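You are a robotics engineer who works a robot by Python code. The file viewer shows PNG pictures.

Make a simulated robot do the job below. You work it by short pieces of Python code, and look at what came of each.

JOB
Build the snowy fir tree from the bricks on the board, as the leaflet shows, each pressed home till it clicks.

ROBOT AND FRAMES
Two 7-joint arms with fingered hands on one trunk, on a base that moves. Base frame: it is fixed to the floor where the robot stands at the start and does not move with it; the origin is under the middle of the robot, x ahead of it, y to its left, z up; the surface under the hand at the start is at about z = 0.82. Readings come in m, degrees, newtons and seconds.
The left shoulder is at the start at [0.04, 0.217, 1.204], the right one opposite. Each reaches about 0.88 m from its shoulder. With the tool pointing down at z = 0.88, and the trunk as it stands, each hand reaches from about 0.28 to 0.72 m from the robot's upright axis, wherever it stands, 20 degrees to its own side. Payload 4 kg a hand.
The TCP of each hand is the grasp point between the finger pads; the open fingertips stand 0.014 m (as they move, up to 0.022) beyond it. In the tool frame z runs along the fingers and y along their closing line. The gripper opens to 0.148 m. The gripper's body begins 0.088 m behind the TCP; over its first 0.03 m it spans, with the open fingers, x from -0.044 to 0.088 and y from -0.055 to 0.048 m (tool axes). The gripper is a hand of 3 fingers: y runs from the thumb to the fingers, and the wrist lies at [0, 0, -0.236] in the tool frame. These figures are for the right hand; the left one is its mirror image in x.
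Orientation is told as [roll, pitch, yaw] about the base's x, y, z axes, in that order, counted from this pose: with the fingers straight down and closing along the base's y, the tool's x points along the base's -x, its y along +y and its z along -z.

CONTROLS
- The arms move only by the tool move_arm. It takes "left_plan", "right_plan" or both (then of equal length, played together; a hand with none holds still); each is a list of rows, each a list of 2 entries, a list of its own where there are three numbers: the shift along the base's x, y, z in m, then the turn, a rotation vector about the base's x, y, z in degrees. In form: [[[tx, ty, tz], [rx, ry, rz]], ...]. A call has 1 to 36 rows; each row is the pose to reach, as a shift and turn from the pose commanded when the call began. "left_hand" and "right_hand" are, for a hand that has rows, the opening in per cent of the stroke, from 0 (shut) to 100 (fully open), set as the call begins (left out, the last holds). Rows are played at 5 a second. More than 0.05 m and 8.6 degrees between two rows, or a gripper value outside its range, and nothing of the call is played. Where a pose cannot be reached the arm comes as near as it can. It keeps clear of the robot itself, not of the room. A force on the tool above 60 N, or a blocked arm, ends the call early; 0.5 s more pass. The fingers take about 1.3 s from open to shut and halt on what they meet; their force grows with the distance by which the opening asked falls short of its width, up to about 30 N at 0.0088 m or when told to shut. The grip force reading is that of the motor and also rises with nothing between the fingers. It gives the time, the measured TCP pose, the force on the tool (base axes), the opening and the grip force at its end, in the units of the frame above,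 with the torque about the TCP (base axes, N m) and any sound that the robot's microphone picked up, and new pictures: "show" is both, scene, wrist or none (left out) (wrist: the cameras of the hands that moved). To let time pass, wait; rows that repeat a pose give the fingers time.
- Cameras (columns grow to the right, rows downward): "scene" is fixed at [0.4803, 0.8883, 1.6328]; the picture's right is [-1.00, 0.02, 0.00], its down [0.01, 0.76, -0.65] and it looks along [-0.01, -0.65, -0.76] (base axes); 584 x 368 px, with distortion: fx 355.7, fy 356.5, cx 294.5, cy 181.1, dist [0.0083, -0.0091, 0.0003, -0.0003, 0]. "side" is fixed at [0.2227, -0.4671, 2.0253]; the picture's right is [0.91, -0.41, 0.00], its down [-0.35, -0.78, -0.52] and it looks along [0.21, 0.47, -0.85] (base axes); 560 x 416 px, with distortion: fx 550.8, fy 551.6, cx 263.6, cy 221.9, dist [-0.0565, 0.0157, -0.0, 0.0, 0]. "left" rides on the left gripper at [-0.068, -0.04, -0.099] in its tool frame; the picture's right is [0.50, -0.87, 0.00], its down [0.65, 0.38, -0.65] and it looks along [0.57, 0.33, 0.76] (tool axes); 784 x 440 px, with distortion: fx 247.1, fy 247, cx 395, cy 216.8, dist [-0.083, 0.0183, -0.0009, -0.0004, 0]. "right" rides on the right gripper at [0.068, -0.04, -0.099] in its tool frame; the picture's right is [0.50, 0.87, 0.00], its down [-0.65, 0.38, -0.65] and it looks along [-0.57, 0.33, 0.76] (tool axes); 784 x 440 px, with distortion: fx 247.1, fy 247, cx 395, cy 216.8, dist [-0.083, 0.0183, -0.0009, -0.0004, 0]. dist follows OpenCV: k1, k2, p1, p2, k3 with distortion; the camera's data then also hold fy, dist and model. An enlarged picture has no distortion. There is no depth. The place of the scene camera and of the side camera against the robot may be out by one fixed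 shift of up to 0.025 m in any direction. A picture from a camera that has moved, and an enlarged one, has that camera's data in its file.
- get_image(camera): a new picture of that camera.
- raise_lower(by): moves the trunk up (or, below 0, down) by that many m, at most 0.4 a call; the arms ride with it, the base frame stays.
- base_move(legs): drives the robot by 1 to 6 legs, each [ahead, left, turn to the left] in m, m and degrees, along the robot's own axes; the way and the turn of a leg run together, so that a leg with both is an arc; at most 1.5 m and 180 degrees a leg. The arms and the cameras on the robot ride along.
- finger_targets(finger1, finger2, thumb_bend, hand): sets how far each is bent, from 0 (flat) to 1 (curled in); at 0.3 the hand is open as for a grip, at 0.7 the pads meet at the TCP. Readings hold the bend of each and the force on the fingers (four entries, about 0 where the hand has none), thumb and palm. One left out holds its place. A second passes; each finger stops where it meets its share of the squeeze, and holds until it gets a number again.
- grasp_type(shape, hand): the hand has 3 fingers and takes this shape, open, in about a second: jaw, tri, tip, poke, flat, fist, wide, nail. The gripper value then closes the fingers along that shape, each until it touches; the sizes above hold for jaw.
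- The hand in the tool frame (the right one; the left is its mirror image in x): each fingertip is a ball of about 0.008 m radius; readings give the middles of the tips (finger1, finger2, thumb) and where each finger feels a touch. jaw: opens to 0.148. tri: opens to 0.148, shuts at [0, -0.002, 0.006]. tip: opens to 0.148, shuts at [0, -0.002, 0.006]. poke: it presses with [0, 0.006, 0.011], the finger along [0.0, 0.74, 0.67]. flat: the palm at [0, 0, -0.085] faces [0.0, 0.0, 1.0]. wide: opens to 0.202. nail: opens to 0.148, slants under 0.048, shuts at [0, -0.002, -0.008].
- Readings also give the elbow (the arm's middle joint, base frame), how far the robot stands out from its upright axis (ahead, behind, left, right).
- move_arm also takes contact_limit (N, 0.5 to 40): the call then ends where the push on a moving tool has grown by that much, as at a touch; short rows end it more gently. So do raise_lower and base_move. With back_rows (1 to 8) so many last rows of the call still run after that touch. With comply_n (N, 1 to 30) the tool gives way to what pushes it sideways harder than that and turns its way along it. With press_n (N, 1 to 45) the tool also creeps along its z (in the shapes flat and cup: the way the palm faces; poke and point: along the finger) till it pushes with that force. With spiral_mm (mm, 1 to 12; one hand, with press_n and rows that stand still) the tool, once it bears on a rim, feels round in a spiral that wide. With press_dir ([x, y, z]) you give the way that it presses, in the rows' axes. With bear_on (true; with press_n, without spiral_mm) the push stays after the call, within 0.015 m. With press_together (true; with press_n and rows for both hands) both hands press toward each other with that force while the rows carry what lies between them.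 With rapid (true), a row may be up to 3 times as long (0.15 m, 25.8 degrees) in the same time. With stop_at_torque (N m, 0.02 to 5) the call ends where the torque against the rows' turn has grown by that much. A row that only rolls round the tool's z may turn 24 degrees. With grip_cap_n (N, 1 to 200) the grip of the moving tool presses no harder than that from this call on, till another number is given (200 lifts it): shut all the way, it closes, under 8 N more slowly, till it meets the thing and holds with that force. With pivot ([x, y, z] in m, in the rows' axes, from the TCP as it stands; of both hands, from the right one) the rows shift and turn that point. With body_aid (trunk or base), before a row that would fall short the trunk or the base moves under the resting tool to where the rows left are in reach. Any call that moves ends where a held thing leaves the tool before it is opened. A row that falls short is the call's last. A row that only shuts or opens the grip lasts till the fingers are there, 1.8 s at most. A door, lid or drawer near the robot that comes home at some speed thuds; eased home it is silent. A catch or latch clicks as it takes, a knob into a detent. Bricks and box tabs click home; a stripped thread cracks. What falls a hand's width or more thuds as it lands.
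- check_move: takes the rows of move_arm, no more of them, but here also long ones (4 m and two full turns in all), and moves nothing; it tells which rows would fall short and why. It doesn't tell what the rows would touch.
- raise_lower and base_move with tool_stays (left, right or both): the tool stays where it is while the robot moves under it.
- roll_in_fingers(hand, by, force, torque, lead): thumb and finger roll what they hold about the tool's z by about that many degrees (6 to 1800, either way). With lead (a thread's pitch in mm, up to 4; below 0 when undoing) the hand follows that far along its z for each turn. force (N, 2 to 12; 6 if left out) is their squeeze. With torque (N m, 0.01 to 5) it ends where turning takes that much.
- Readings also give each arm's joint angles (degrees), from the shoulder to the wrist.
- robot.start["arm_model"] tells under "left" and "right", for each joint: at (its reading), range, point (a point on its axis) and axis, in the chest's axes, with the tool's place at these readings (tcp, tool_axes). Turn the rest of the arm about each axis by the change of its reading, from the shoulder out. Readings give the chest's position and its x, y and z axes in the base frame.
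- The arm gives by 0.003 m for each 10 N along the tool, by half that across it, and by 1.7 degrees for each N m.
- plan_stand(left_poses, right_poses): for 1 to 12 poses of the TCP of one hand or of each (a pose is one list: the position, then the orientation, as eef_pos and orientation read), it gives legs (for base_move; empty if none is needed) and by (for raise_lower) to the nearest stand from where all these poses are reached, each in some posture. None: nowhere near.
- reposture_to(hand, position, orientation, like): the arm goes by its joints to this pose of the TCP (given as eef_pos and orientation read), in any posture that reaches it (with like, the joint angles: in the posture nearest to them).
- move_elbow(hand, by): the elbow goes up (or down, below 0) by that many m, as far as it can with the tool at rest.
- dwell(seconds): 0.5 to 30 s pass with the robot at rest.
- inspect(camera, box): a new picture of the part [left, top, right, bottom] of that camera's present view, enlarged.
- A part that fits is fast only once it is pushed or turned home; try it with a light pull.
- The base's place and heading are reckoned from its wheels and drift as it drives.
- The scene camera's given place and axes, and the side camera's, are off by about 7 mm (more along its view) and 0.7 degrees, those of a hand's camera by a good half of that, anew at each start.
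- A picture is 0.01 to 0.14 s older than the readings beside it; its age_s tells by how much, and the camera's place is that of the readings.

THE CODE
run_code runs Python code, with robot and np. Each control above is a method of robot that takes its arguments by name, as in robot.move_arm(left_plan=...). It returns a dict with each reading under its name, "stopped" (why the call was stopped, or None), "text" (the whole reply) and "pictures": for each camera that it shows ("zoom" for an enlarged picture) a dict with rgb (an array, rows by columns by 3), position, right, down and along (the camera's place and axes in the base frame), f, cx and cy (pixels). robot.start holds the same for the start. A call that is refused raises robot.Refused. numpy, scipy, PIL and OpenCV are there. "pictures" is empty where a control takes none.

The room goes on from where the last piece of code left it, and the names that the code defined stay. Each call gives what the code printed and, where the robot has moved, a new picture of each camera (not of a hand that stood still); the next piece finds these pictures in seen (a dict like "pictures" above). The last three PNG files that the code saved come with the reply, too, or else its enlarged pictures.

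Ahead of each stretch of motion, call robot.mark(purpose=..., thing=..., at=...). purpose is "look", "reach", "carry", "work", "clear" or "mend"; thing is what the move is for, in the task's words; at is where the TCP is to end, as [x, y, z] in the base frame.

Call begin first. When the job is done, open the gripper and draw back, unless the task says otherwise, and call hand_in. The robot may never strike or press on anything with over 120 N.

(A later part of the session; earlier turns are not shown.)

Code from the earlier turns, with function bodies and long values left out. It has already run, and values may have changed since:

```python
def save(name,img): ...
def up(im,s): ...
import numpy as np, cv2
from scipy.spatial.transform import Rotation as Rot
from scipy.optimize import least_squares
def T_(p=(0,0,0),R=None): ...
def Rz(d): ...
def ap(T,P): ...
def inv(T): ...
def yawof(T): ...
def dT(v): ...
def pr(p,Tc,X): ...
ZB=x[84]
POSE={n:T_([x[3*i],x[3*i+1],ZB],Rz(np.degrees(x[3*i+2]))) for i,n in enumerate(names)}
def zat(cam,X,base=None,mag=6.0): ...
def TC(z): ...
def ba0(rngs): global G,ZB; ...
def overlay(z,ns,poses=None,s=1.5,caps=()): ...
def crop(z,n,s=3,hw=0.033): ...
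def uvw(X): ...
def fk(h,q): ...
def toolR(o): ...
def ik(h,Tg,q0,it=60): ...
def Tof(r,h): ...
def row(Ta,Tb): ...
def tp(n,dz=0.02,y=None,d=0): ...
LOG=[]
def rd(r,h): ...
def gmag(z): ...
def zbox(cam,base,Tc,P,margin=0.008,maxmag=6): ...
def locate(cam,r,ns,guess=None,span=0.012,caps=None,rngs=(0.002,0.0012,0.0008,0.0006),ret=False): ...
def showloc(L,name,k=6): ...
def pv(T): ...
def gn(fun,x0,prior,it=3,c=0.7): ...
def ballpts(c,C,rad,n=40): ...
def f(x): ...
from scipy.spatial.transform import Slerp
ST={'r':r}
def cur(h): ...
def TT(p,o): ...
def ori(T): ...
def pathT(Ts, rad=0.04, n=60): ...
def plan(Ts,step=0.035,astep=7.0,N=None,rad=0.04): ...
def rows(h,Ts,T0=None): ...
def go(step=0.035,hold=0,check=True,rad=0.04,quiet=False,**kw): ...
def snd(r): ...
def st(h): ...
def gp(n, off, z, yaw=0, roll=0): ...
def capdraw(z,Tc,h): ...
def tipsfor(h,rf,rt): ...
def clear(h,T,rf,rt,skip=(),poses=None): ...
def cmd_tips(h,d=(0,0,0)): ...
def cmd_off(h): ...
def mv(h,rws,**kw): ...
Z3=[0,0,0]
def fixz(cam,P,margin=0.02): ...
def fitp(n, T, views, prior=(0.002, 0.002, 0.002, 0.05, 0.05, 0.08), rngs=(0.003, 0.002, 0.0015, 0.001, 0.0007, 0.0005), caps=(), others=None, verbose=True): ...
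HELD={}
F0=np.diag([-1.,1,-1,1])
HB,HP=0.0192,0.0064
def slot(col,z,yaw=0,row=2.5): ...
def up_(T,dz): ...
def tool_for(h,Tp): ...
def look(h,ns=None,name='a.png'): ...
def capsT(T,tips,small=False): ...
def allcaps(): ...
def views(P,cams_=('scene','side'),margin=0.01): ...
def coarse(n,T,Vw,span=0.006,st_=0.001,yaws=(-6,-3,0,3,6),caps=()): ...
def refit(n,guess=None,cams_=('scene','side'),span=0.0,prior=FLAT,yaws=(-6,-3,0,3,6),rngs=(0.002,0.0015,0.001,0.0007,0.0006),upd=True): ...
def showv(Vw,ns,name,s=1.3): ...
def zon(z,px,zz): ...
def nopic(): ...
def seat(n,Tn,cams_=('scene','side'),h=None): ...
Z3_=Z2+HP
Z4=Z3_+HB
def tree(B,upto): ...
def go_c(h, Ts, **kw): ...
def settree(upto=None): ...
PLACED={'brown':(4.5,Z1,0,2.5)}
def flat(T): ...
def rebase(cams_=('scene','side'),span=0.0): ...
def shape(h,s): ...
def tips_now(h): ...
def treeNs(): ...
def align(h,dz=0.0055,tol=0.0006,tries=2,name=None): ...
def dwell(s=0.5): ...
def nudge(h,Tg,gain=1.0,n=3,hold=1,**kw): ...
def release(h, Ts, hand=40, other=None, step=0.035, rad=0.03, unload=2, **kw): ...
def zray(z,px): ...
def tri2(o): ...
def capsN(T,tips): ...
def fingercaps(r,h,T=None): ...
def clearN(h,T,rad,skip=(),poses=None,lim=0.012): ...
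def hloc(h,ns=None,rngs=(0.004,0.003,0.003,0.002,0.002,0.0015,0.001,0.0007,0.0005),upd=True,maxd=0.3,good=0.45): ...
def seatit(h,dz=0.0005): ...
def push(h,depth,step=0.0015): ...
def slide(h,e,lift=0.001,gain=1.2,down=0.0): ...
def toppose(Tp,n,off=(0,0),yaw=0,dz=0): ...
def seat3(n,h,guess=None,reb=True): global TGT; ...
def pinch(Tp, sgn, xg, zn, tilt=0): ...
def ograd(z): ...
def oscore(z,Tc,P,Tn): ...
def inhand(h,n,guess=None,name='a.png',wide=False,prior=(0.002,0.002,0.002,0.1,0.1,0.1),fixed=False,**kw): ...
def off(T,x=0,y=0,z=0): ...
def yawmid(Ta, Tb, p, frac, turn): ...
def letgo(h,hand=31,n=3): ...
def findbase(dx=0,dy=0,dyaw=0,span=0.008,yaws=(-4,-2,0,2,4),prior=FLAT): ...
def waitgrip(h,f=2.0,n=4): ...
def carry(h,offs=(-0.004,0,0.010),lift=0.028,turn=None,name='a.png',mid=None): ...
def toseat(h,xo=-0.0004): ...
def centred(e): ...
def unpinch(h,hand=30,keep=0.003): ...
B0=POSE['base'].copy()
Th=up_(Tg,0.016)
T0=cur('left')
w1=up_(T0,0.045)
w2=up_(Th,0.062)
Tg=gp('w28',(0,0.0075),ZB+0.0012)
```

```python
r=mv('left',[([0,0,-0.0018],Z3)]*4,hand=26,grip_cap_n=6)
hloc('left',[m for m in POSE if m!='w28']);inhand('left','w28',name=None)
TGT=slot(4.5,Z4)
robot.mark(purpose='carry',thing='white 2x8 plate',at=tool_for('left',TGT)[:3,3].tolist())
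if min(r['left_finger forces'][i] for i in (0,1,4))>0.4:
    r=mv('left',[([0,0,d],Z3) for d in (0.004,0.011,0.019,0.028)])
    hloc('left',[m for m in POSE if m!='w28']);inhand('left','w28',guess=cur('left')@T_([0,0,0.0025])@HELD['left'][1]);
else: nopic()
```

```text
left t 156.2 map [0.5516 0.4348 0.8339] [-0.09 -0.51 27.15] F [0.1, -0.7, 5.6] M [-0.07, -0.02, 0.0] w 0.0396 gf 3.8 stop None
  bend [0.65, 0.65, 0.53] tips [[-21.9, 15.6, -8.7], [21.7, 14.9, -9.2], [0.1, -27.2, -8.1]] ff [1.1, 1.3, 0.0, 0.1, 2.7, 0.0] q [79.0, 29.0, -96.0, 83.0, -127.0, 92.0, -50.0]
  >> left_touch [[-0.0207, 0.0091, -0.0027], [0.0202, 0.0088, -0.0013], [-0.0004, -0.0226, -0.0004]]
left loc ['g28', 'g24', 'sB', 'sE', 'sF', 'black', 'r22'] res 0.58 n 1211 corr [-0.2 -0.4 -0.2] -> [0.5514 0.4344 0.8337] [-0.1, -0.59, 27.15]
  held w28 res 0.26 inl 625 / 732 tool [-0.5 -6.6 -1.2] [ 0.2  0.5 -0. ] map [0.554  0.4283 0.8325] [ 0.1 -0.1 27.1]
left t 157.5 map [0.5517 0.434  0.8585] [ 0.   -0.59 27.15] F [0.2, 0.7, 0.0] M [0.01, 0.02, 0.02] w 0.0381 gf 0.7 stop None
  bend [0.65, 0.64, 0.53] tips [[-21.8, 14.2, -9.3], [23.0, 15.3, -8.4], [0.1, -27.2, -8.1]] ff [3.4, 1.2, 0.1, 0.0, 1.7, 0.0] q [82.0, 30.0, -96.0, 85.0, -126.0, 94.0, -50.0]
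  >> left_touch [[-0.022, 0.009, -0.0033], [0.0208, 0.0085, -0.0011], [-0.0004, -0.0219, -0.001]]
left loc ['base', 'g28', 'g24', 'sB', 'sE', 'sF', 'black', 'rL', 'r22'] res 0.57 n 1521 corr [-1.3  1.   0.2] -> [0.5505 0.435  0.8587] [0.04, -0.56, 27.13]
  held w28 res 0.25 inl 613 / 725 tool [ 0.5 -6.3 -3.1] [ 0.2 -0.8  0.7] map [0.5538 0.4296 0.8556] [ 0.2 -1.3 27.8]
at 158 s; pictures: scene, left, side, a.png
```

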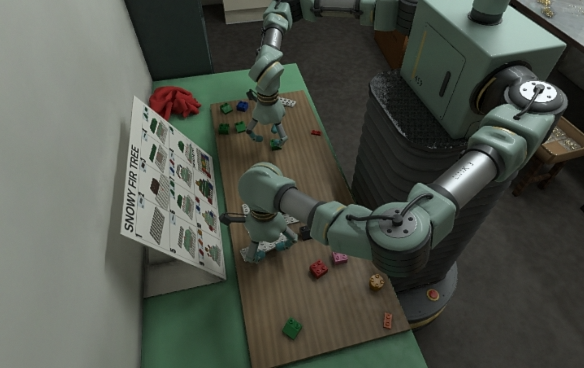

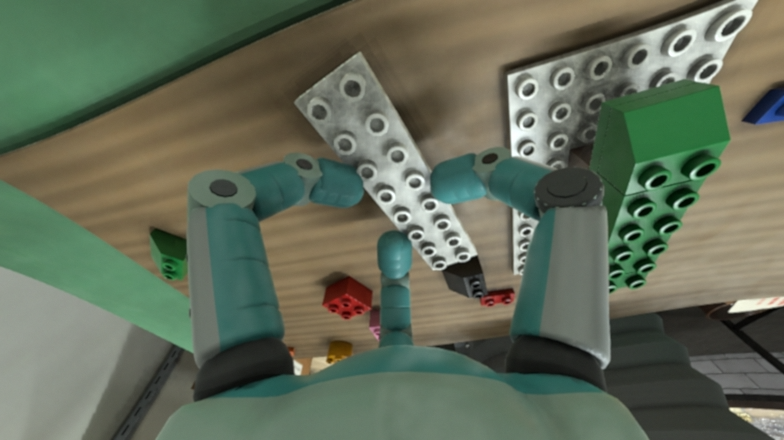

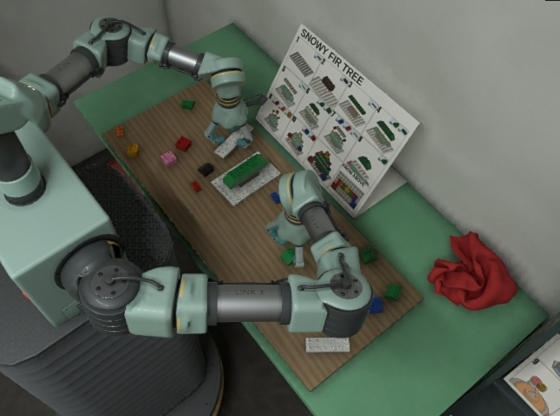

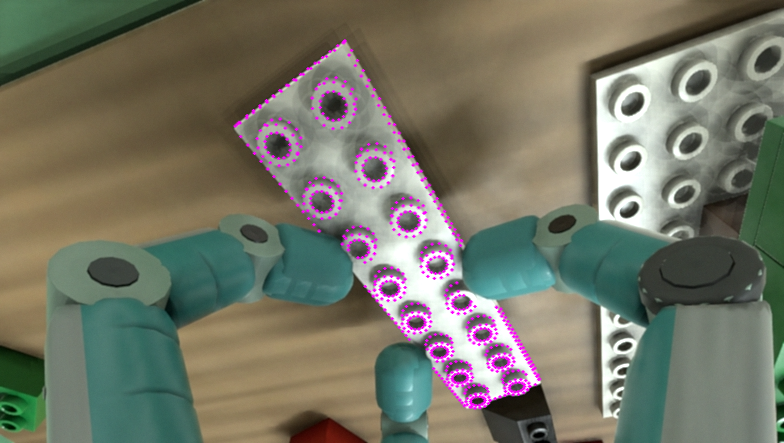

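```python
L,e=carry('left',offs=(0,0,0.011),lift=0.014)
robot.mark(purpose='work',thing='white 2x8 plate',at=tool_for('left',TGT)[:3,3].tolist())
if L['res']<0.55 and abs(e[:2,3]).max()<0.008:
    e=toseat('left',0) if np.hypot(e[0,3],e[1,3])>0.0012 else seatit('left',0.001)
```

```text
at seat [-0.21  0.77 14.58] [('g24', 2.6, 0), ('sB', 5.5, 0), ('sE', 6.3, 3)]
left t 159.5 map [0.5364 0.3194 0.8981] [-0.26  1.21 14.22] F [-0.7, 0.2, 0.9] M [0.03, 0.0, 0.0] w 0.0381 gf 0.7 stop None
  bend [0.64, 0.64, 0.53] tips [[-23.2, 14.5, -8.3], [22.7, 14.0, -7.5], [-0.1, -26.6, -6.9]] ff [1.7, 0.8, 0.0, 0.0, 1.3, 0.1] q [85.0, 19.0, -95.0, 90.0, -125.0, 100.0, -50.0]
  err ([-0.5, -1.2, 0.5], [-0.16, 0.41, -0.36])
  >> left_touch [[-0.023, 0.0089, -0.0014], [0.0218, 0.0082, -0.0001], [0.0016, -0.0235, -0.0001]]
left loc ['base', 'brown', 'g28', 'g24', 'sB'] res 0.32 n 690 corr [0.9 0.1 0.2] -> [0.5373 0.3195 0.8982] [-0.26, 1.31, 14.18]
  held w28 res 0.28 inl 600 / 719 tool [ 0.8 -6.5 -3.6] [ 1.  -0.7  1.1] map [0.5396 0.3134 0.8947] [ 0.7  0.6 15.2]
  vs target ([0.3, -1.3, 11.1], [0.72, 0.65, -0.03])
nudge [-0.7  1.2 -5.4] [-0.53 -0.81  0.03] F [-0.2, -0.4, -0.3] ff [1.7, 0.7, 0.1, 0.1, 1.2, 0.0] None None
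left loc ['base', 'brown', 'g28', 'g24', 'sB'] res 0.3 n 664 corr [-1.4 -0.7 -0.3] -> [0.5359 0.321  0.8925] [-0.86, 0.63, 14.19]
  held w28 res 0.29 inl 611 / 719 tool [ 0.8 -6.5 -3.5] [ 0.8 -0.7  1. ] map [0.5383 0.3148 0.889 ] [-0.1 -0.1 15.2]
  vs target ([-0.6, 0.4, 5.5], [-0.06, -0.07, -0.04])
nudge [ 0.7 -0.3 -4. ] [0.04 0.08 0.04] F [-0.8, -0.2, 4.0] ff [3.4, 1.4, 0.0, 0.0, 2.8, 0.0] None None
left loc ['base', 'brown', 'g28', 'g24', 'sB'] res 0.31 n 706 corr [1.  0.1 0.5] -> [0.5373 0.3207 0.8902] [-0.95, 0.79, 14.24]
  held w28 res 0.26 inl 614 / 715 tool [ 0.3 -6.3 -3. ] [ 0.8 -0.5  1. ] map [0.5392 0.3145 0.8872] [-0.1  0.3 15.3]
  vs target ([0.2, -0.1, 3.7], [-0.08, 0.3, 0.03])
at 162 s; pictures: scene, left, side, a.png
```

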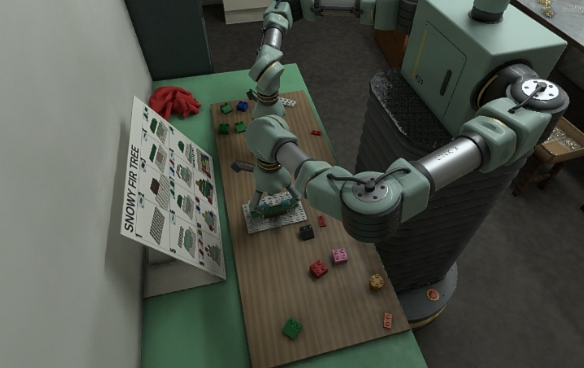

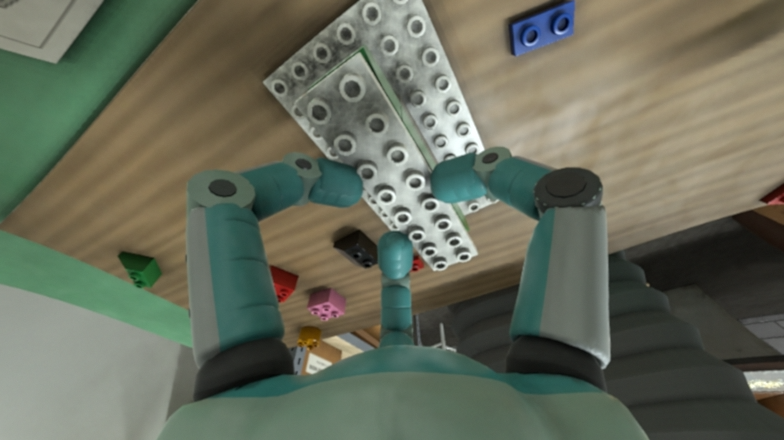

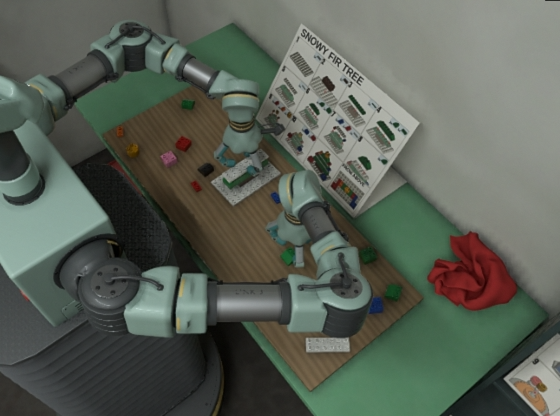

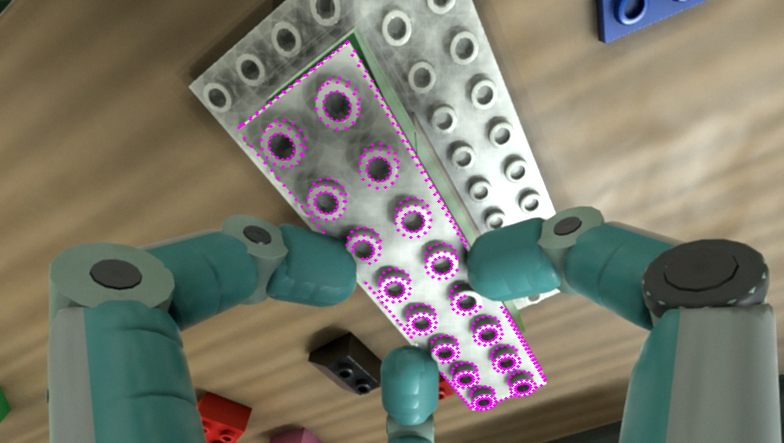

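```python
hd=push('left',0.011,0.002)
L,e=look('left',treeNs(),name=None)
if not hd and abs(pv(e)[1][0])<2 and L['res']<0.5 and ST['r']['left_force'][2]<36:
    hd=push('left',0.005,0.0017);L,e=look('left',treeNs())
else: nopic()
```

```text
left t 162.9 map [0.5378 0.3209 0.8877] [-1.25  0.19 13.94] F [0.3, 0.6, 17.8] M [-0.05, -0.18, -0.03] w 0.0403 gf 4.7 stop None
  bend [0.66, 0.65, 0.52] tips [[-20.9, 15.1, -10.6], [21.2, 16.4, -8.3], [0.3, -27.6, -8.7]] ff [11.2, 4.4, 0.0, 0.0, 11.0, 0.0] q [83.0, 20.0, -95.0, 90.0, -126.0, 98.0, -49.0]
  >> left_touch [[-0.02, 0.009, -0.0049], [0.0188, 0.0092, -0.0031], [-0.0007, -0.0218, -0.005]]
left loc ['base', 'brown', 'g28', 'g24', 'sB'] res 0.31 n 675 corr [ 0.4 -0.6 -0.7] -> [0.5383 0.3203 0.887 ] [-1.2, 0.2, 14.11]
  held w28 res 0.57 inl 387 / 732 tool [-0.4 -5.5 -1. ] [ 1.6 -1.2  0.9] map [0.5393 0.3148 0.8861] [ 0.4 -1.  15. ]
  vs target ([0.4, 0.2, 2.6], [0.37, -1.03, -0.24])
left t 164.1 map [0.54   0.3209 0.8827] [-1.   -0.1  14.51] F [0.9, 3.4, 19.8] M [0.09, -0.17, 0.0] w 0.0405 gf 5.4 stop None
  bend [0.68, 0.66, 0.52] tips [[-20.2, 15.1, -12.6], [20.8, 15.2, -10.2], [0.3, -27.6, -8.7]] ff [16.7, 5.5, 0.1, 0.2, 8.9, 0.1] q [83.0, 20.0, -95.0, 90.0, -127.0, 98.0, -49.0]
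  >> left_touch [[-0.0188, 0.0089, -0.0072], [0.0197, 0.0089, -0.006], [0.0008, -0.022, -0.0072]]
left loc ['base', 'brown', 'g28', 'g24', 'sB', 'sE'] res 0.33 n 709 corr [-0.2  0.  -0.3] -> [0.5398 0.3209 0.8824] [-1.07, -0.09, 14.39]
  held w28 res 0.57 inl 321 / 734 tool [-1.6 -5.9  2.4] [-3.4 -1.5  0.4] map [0.5397 0.3148 0.8849] [-4.5 -1.6 14.8]
  vs target ([0.8, 0.1, 1.3], [-4.51, -1.54, -0.48])
at 164 s; pictures: scene, left, side, a.png
```

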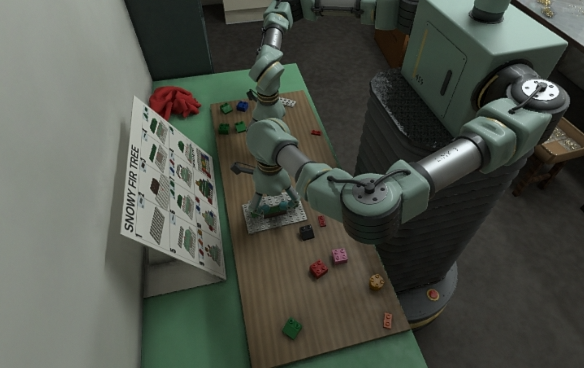

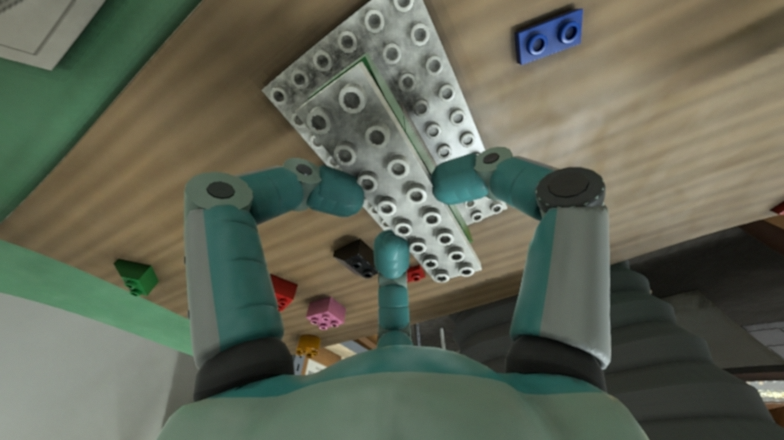

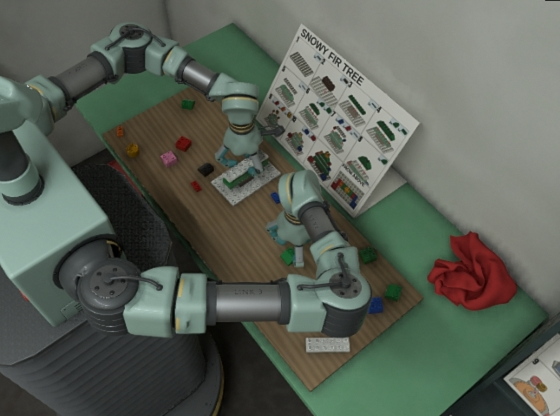

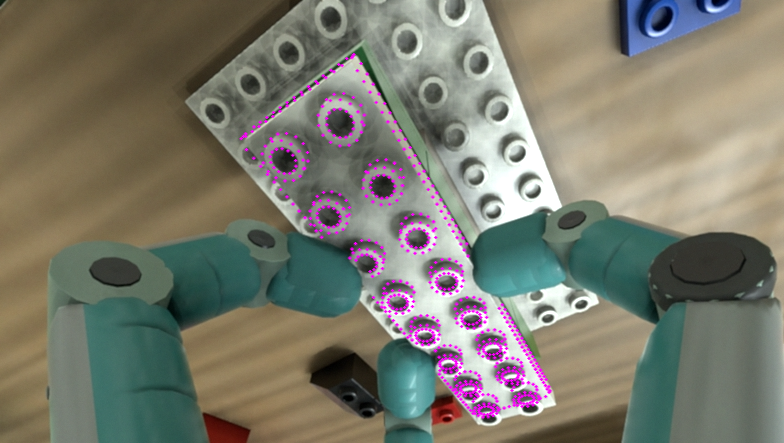

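```python
Tp=toppose(TGT,'w28',(0,0.001))
r=release('left',[up_(Tp,0.014)],hand=34,step=0.012,unload=3)
Vw,e=seat3('w28','left',up_(TGT,0.002))
Tp=toppose(TGT,'w28',(0,0.001))
r=go(left=[up_(Tp,0.007)],left_hand=4,step=0.003,hold=1,quiet=True)
hloc('left',treeNs());print(pv(inv(Tp)@cur('left')));showv(Vw,[],'a.png',1.0)
```

```text
left t 166.3 map [0.5401 0.3146 0.9064] [ 0.33  0.91 15.39] F [-0.1, 0.3, -0.6] M [-0.01, 0.04, -0.03] w 0.0476 gf 0.0 stop None
  bend [0.62, 0.62, 0.49] tips [[-24.8, 18.3, -8.2], [25.1, 18.2, -9.8], [0.1, -32.3, -8.4]] ff [1.5, 0.0, 0.1, 0.0, 0.1, 0.0] q [86.0, 19.0, -95.0, 91.0, -125.0, 101.0, -48.0]
  >> left_touch [[-0.0252, 0.0137, 0.0006], None, None]
base fit res 0.76 n 957 d [0.1 0.1 0. ] [ 0. -0.  0.] sd [0.09 0.09 0.  ]
    [0.539  0.3146 0.8324] [ 0.   -0.   15.29]
left loc ['base', 'brown', 'g28', 'g24', 'sB'] res 0.78 n 527 corr [ 2.5 -0.   0.7] -> [0.5427 0.3146 0.9072] [0.33, 0.92, 15.01]
w28 fit res 0.87 n 1041 d [ 0.2 -0.3 -0.1] [-0.5 -0.7  0.4] sd [0.08 0.07 0.13]
    [0.5394 0.3144 0.8855] [-0.53 -0.68 15.67]
  SEAT w28 ([0.3, -0.3, 1.9], [-0.52, -0.68, 0.38])
  >> left_touch [[-0.0182, 0.0094, -0.0009], [0.0117, 0.0015, -0.0031], [-0.0052, -0.0204, -0.0007]]
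left loc ['base', 'brown', 'g28', 'g24', 'sB'] res 0.86 n 446 corr [ 0.7 -1.7  0.3] -> [0.5389 0.3139 0.9021] [-0.1, -0.06, 14.96]
([0.4, -1.7, -9.0], [0.1, -0.06, 0.33])
at 168 s; pictures: scene, left, side, a.png
```

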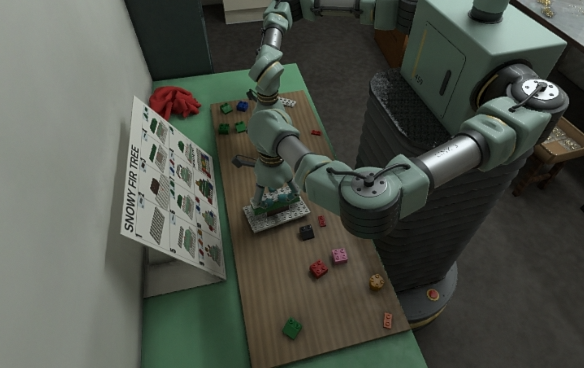

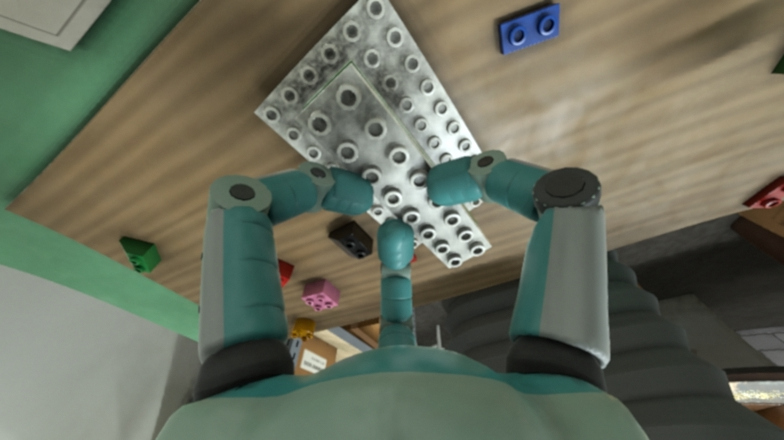

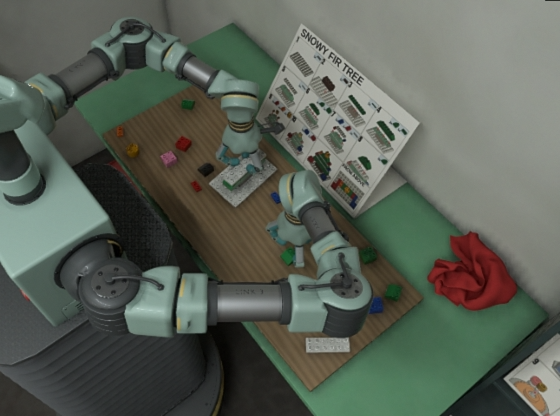

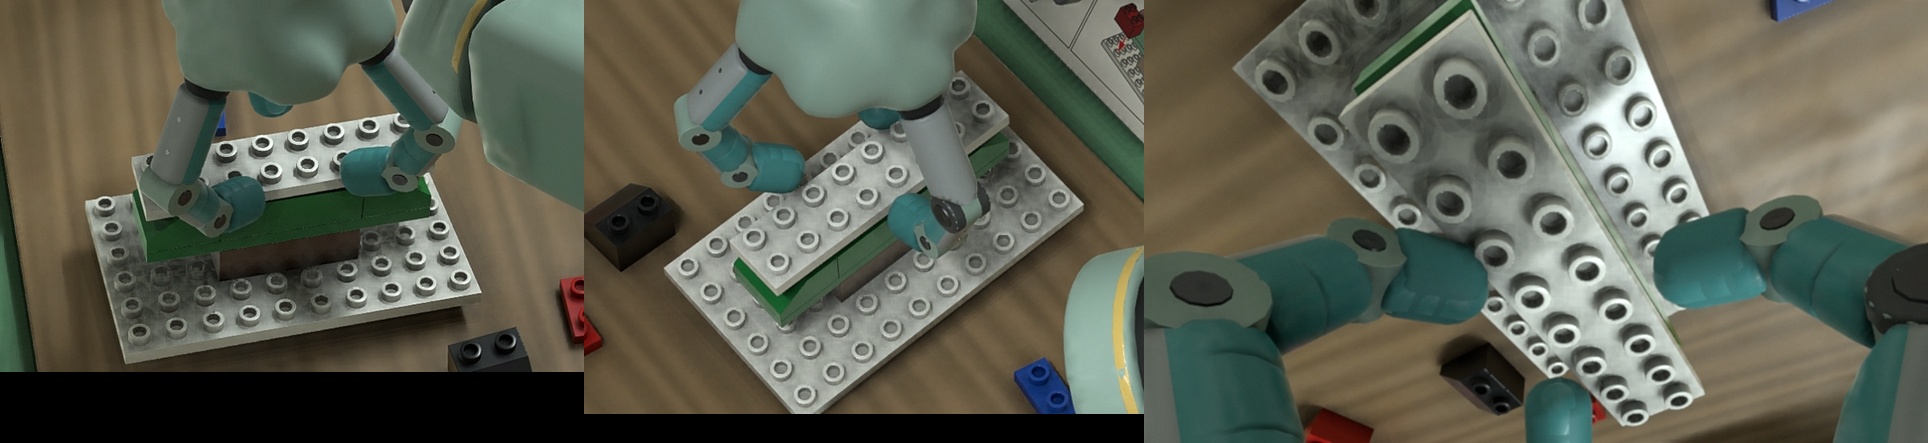

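```python
st('left');print(ST['r'].get('heard'),[q.get('heard') for q in LOG[-4:]])
z1=fixz('scene',[[0.63,0.30,0.86],[0.45,0.33,0.86]],0.04);z2=fixz('side',[[0.63,0.30,0.86],[0.45,0.33,0.86]],0.03)
save('a.png',up(z1['rgb']*1.3,2.2));save('b.png',up(z2['rgb']*1.3,2.2))
```

```text
left t 167.6 map [0.5389 0.3139 0.9021] [-0.1  -0.06 14.96] F [-0.3, 0.2, -0.6] M [-0.09, 0.02, -0.01] w 0.0277 gf 6.0 stop None
  bend [0.69, 0.71, 0.53] tips [[-16.7, 13.5, -7.2], [13.4, 9.0, -9.7], [0.2, -25.1, -7.6]] ff [13.7, 1.3, 0.0, 0.0, 5.8, 0.0] q [85.0, 20.0, -95.0, 93.0, -126.0, 100.0, -46.0]
None [None, None, None, None]
at 168 s; pictures: a.png, b.png
```

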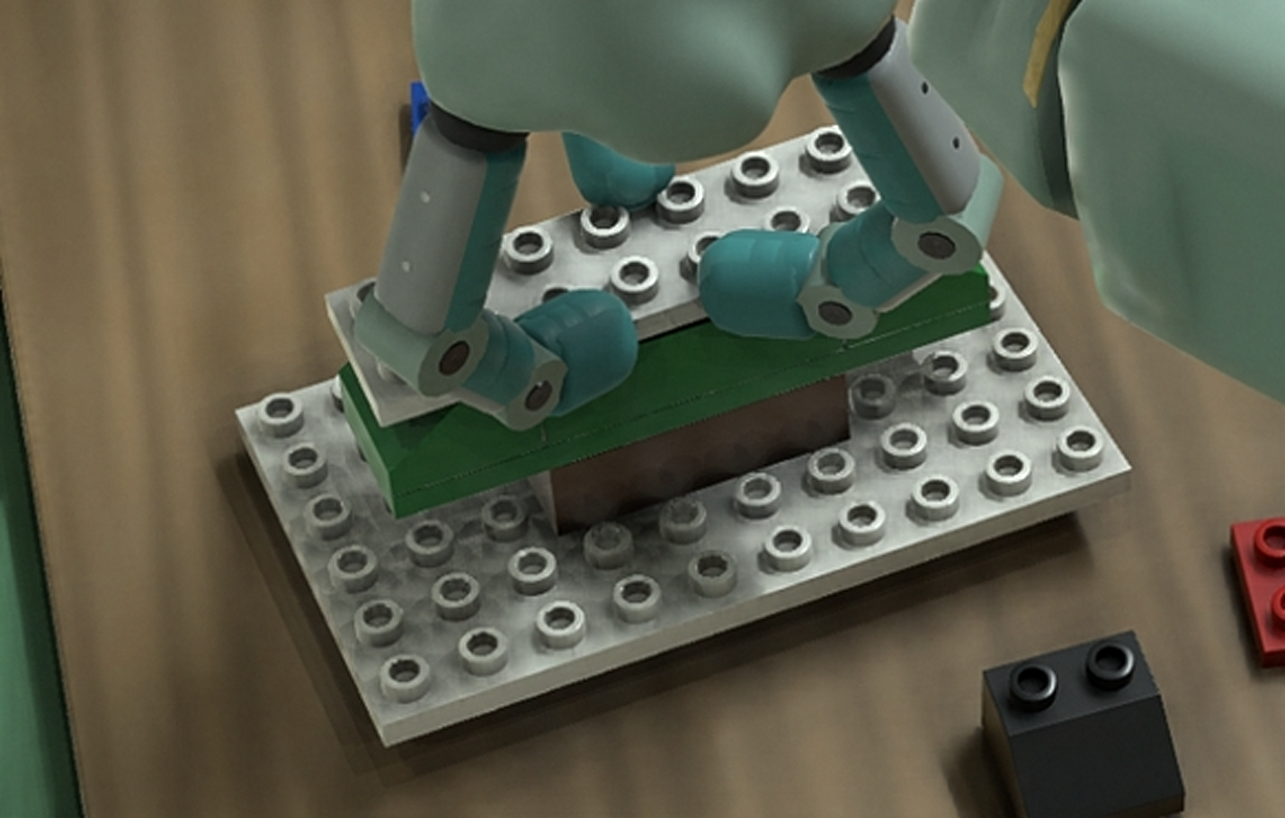

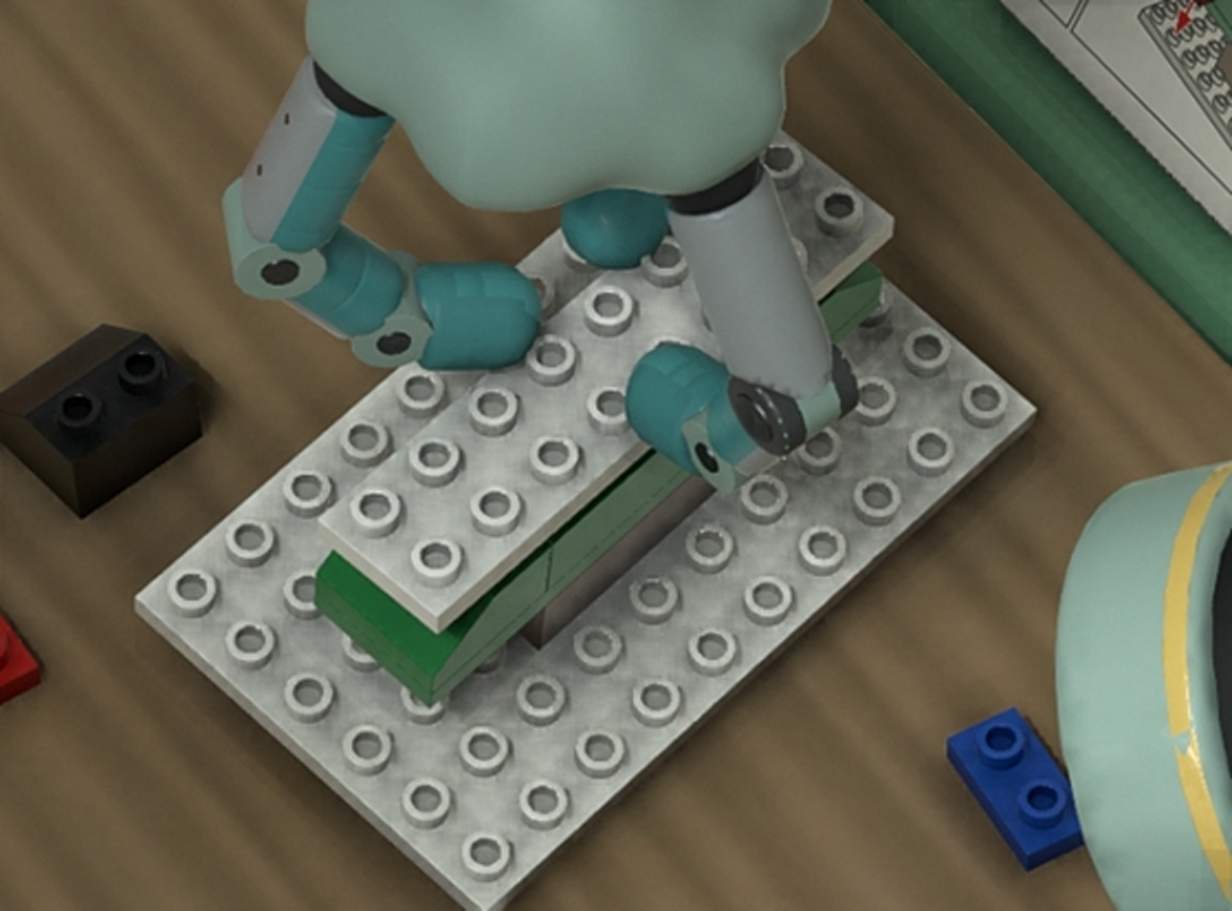

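```python
def pnp(ob,T0,h=HP+0.0037):
    f=lambda x:np.concatenate([(pr(z,TC(z),ap(T0@dT(x),np.array([[(c-4.5)*0.016,(rw-2.5)*0.016,h]])))[0]-np.array(px)/s) for z,s,c,rw,px in ob])
    s=least_squares(f,np.zeros(6));print(s.fun.round(1));return T0@dT(s.x)
B0=POSE['base'].copy()
POSE['base']=pnp([(z1,2.2,9,5,(403,680)),(z1,2.2,0,5,(1079,444)),(z1,2.2,9,0,(281,411)),(z2,2.2,0,5,(193,593)),(z2,2.2,0,0,(486,854)),(z2,2.2,9,0,(984,402))],B0)
settree();POSE['w28']=slot(4.5,Z4+0.001)
Vw,_=refit('base',prior=(0.003,0.003,0.003,0.05,0.05,0.05));settree();TGT=slot(4.5,Z4);POSE['w28']=up_(TGT,0.001)
hloc('left',treeNs()+['b12','black'])
Vw,e=seat3('w28','left',reb=False);print('in tool',pv(F0@inv(cur('left'))@POSE['w28']))
showv(Vw,['w28'],'a.png',1.0)
```

```text
[ 0.7 -0.4 -0.2  0.2 -1.   0.1 -0.4  0.1  0.  -0.3  0.   0.4]
base fit res 0.19 n 1668 d [0.1 0.7 1.6] [ 1.  -0.6 -0. ] sd [0.06 0.08 0.09]
    [0.5322 0.316  0.8425] [ 9.25 -1.66 22.98]
left loc ['base', 'brown', 'g28', 'g24', 'sB', 'b12', 'black'] res 0.84 n 850 corr [-3.2  1.5  0.1] -> [0.5356 0.3154 0.9022] [-0.37, -0.23, 15.26]
w28 fit res 0.55 n 1301 d [ 0.4 -0.2  1.4] [-4.4  0.9 -0.4] sd [0.06 0.06 0.1 ]
    [0.5346 0.3075 0.8953] [ 4.87 -0.75 22.69]
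  SEAT w28 ([0.4, -0.2, 2.4], [-4.39, 0.86, -0.4])
in tool ([-3.1, -7.3, -6.9], [5.29, -0.23, 7.44])
at 168 s; pictures: a.png
```

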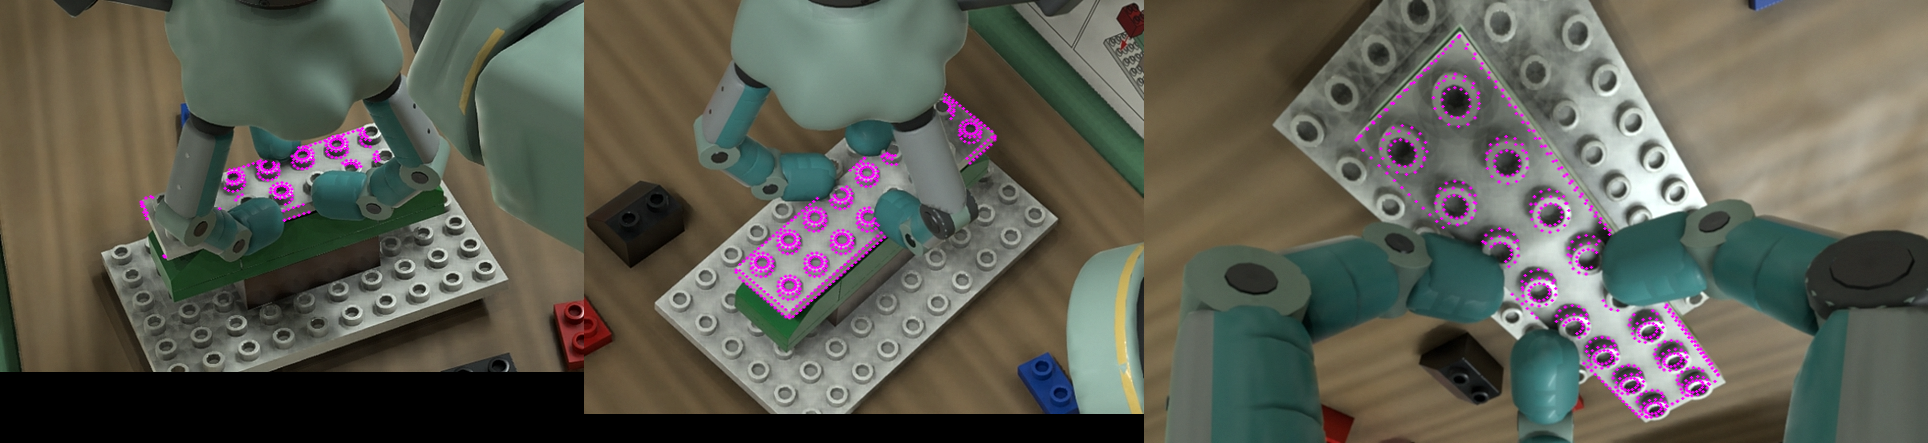

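```python
Bn=POSE['base'];e0=ap(Bn,[0,-0.048,0]);yw=yawof(Bn)
Bf=T_([e0[0],e0[1],ZB],Rz(yw))@T_([0,0.048,0])
Tr=Bf@inv(Bn)@cur('left');T0=cur('left')
Rm=Slerp([0,1],Rot.from_matrix([T0[:3,:3],Tr[:3,:3]]))(0.45).as_matrix()
pc=np.array([0,-0.005,0.0]);Tg=T_(ap(Tr,pc)-Rm@pc,Rm);print(pv(T_(Tg[:3,3]-T0[:3,3])),ori(Tg))
robot.mark(purpose='mend',thing='white 2x8 plate',at=Tg[:3,3].tolist())
r=nudge('left',Tg,1.0,n=5,hold=1);st('left');snd(r)
POSE['base']=Bf;settree();POSE['w28']=slot(4.5,Z4+0.002)
Vw=findbase(0,0,0,span=0.005,yaws=np.arange(-4.5,5,1.5),prior=(0.003,0.003,0.003,0.05,0.05,0.05));showv(Vw,['base'],'a.png',1.3)
```

```text
([-2.2, 10.2, -10.2], [0.0, 0.0, 0.0]) [-4.6  -0.05 15.21]
nudge [ -2.2  10.3 -10.1] [-4.12 -0.94 -0.06] F [0.1, 0.1, 1.4] ff [19.3, 2.1, 0.0, 0.1, 9.9, 0.0] None None
left t 169.3 map [0.5337 0.3261 0.8921] [-4.97 -0.13 15.36] F [0.1, 0.1, 1.4] M [-0.16, 0.05, -0.02] w 0.0269 gf 5.1 stop None
  bend [0.69, 0.71, 0.54] tips [[-16.7, 13.5, -7.2], [13.4, 9.0, -9.7], [-0.4, -23.5, -8.1]] ff [19.3, 2.1, 0.0, 0.1, 9.9, 0.0] q [82.0, 24.0, -93.0, 94.0, -126.0, 96.0, -47.0]
  >> left_touch [[-0.0169, 0.0094, 0.0002], [0.0117, 0.0026, -0.0024], [-0.001, -0.0184, -0.0043]]
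base fit res 0.16 n 1692 d [-0.4  0.6  1.1] [ 1.4 -0.  -0.1] sd [0.06 0.09 0.09]
    [0.5317 0.3194 0.8335] [ 1.390e+00 -1.000e-02  2.284e+01]
at 169 s; pictures: scene, left, side, a.png
```

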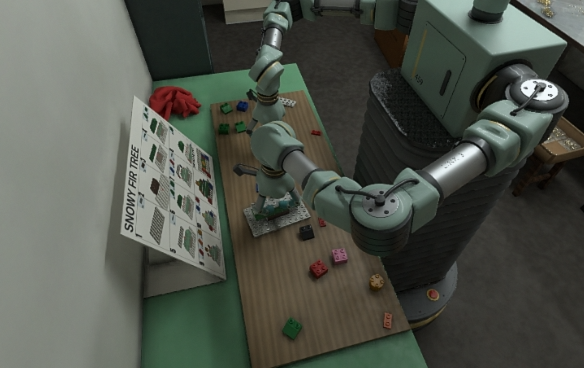

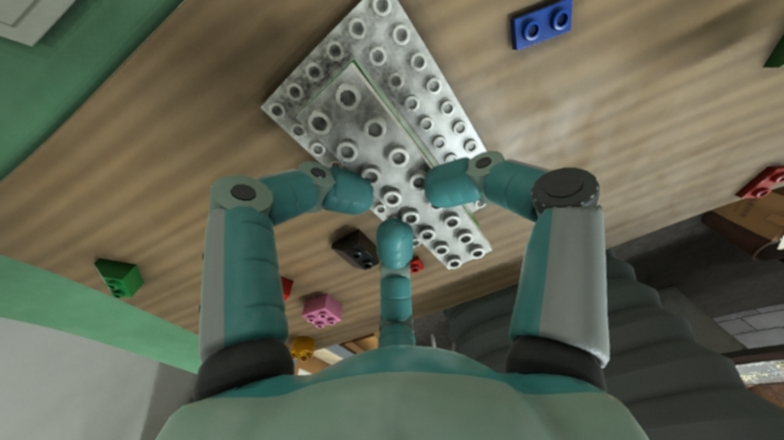

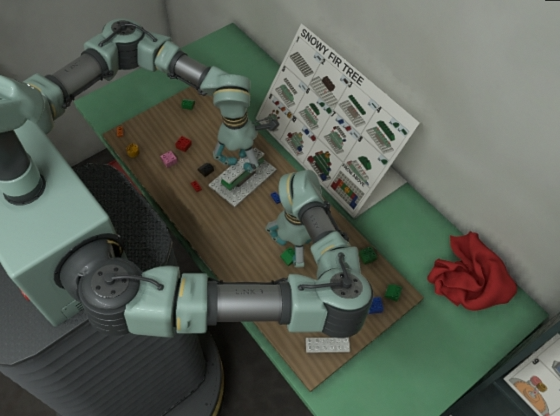

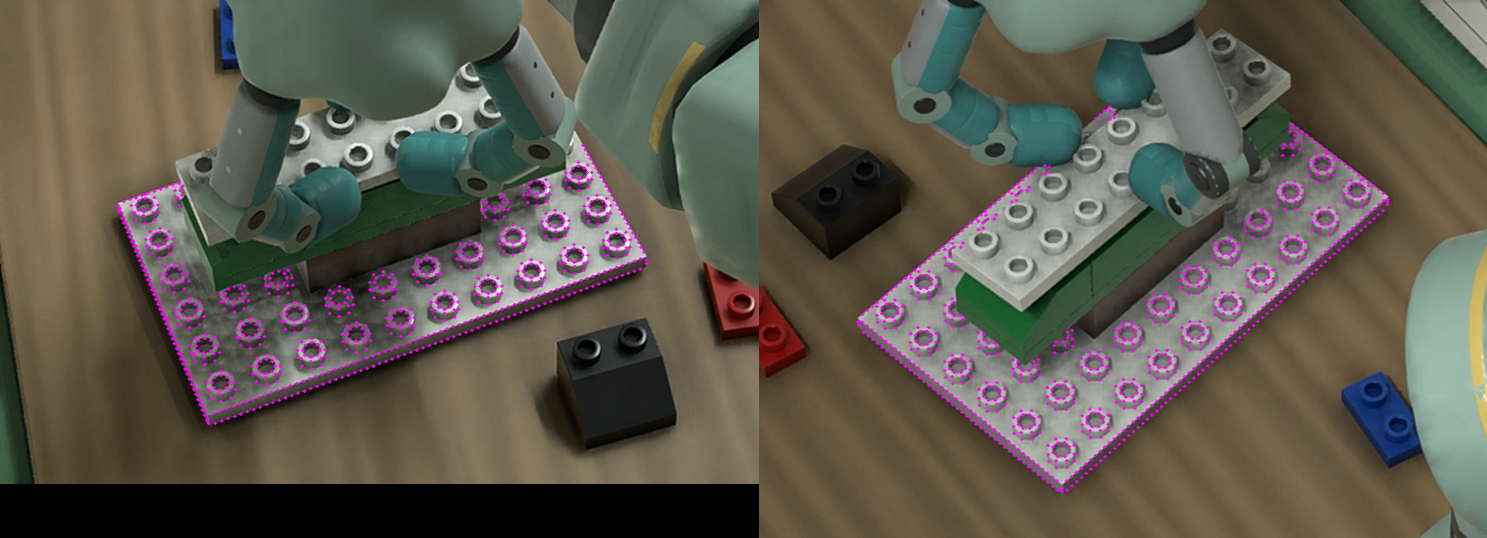

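```python
r=mv('left',[([0,0,-0.001],Z3)]+[([0,0,-0.002],Z3)]*9,hand=33)
B1=POSE['base'].copy();POSE['base']=flat(B1)
Vw=findbase(0,0,0,span=0.010,yaws=np.arange(-9,6,1.5),prior=(0.003,0.003,0.003,0.05,0.05,0.05));print(pv(inv(B1)@POSE['base']));showv(Vw,['base'],'a.png',1.3)
```

```text
left t 171.4 map [0.5322 0.3255 0.8892] [-4.87 -0.33 15.36] F [0.2, 1.4, -0.1] M [-0.03, -0.04, -0.03] w 0.0497 gf 0.0 stop None
  bend [0.6, 0.6, 0.49] tips [[-28.2, 17.3, -7.4], [28.0, 16.1, -6.9], [0.3, -32.9, -6.7]] ff [0.1, 0.1, 0.0, 0.0, 0.0, 0.0] q [82.0, 24.0, -93.0, 94.0, -126.0, 96.0, -47.0]
base fit res 0.17 n 1622 d [-0.2  0.4 -0.1] [ 0.  -0.   0.3] sd [0.07 0.08 0.09]
    [0.534  0.3186 0.8323] [ 0.04 -0.04 21.67]
([1.8, -1.6, -1.1], [-1.35, -0.04, -1.17])
at 171 s; pictures: scene, left, side, a.png
```

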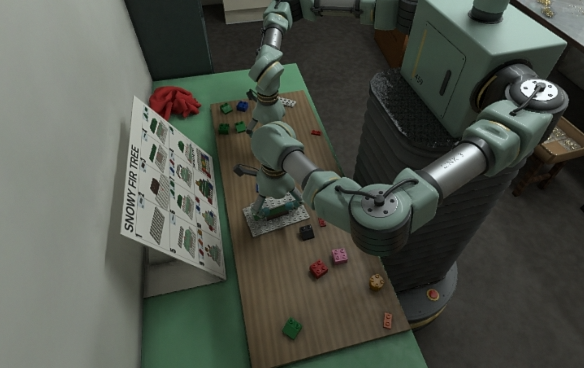

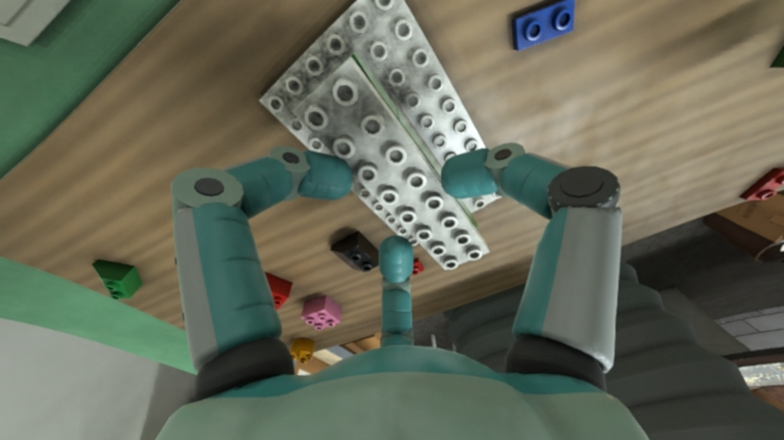

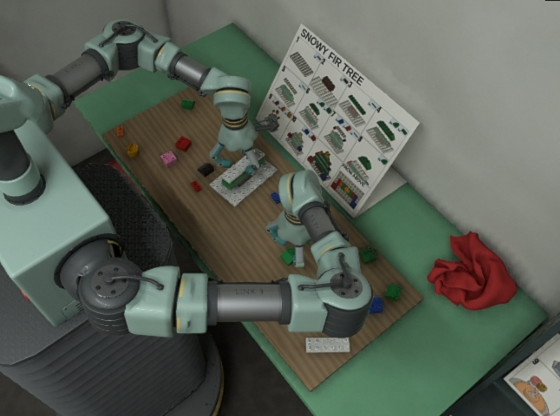

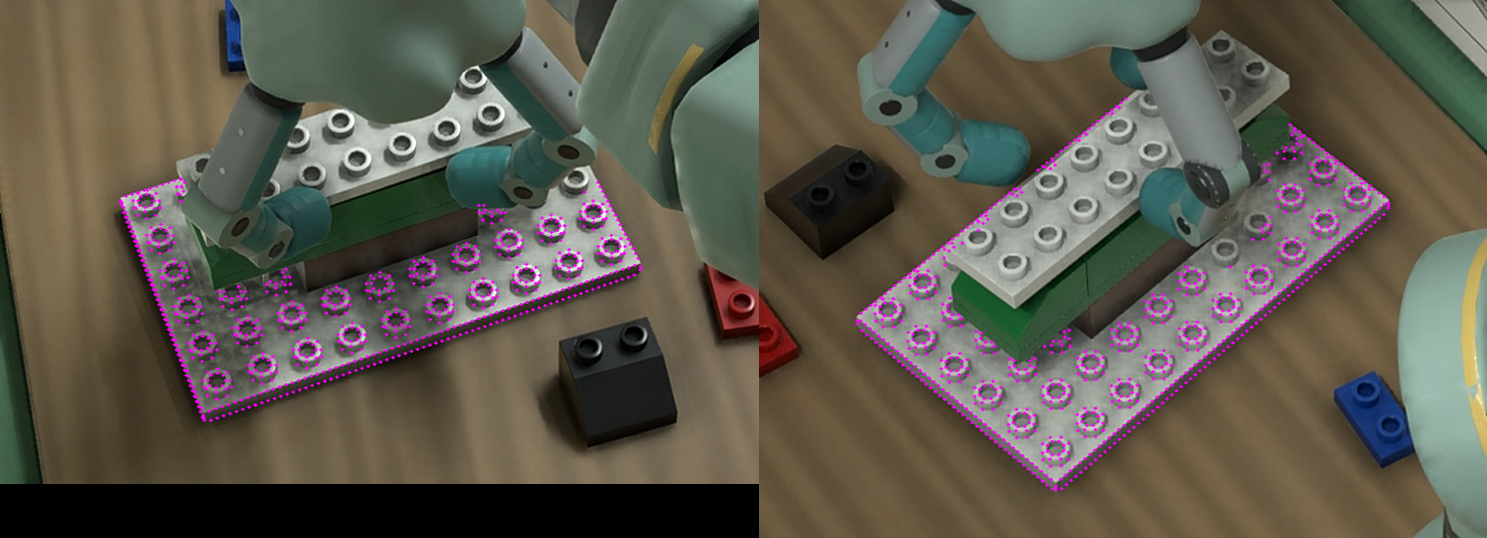

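```python
import inspect as _i
print(PLACED, HELD.keys())
L=hloc('left',treeNs())
st('left');st('right')
print(cmd_off('left'))
for c in ('scene','side','left'):
    p=robot.get_image(camera=c)['pictures'][c]
    save('v_'+c+'.png',up(p['rgb'],2) if c!='left' else p['rgb'])
```

```text
{'brown': (4.5, 0.0064, 0, 2.5), 'g28': (4.5, 0.025599999999999998, 0, 2.5), 'g24': (4.5, 0.032, 0, 2.5), 'sB': (7.5, 0.032, 180, 2.5), 'sE': (1.5, 0.032, 0, 2.5)} dict_keys([])
left loc ['base', 'brown', 'g28', 'sB'] res 0.37 n 708 corr [-0.   1.6 -0.7] -> [0.5322 0.3271 0.8886] [-4.79, -0.21, 15.5]
left t 171.4 map [0.5322 0.3271 0.8886] [-4.79 -0.21 15.5 ] F [0.2, 1.4, -0.1] M [-0.03, -0.04, -0.03] w 0.0497 gf 0.0 stop None
  bend [0.6, 0.6, 0.49] tips [[-28.2, 17.3, -7.4], [28.0, 16.1, -6.9], [0.3, -32.9, -6.7]] ff [0.1, 0.1, 0.0, 0.0, 0.0, 0.0] q [82.0, 24.0, -93.0, 94.0, -126.0, 96.0, -47.0]
right t 171.4 map [0.5557 0.0582 0.8688] [ -0.3   -0.31 100.75] F [-0.6, 0.3, 0.6] M [-0.02, 0.05, 0.05] w 0.0471 gf 0.1 stop None
  bend [0.62, 0.62, 0.51] tips [[26.1, 14.7, -8.3], [-25.4, 14.9, -9.1], [0.2, -30.7, -8.4]] ff [0.0, 0.1, 0.0, 0.0, 0.0, 0.1] q [84.0, 42.0, -101.0, 110.0, -128.0, 92.0, 45.0]
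[[ 0.1  0.6  0.4]
 [ 0.2  0.8 -0. ]
 [ 0.6  0.8 -0. ]]
at 171 s; pictures: scene, side, v_scene.png, v_side.png, v_left.png
```

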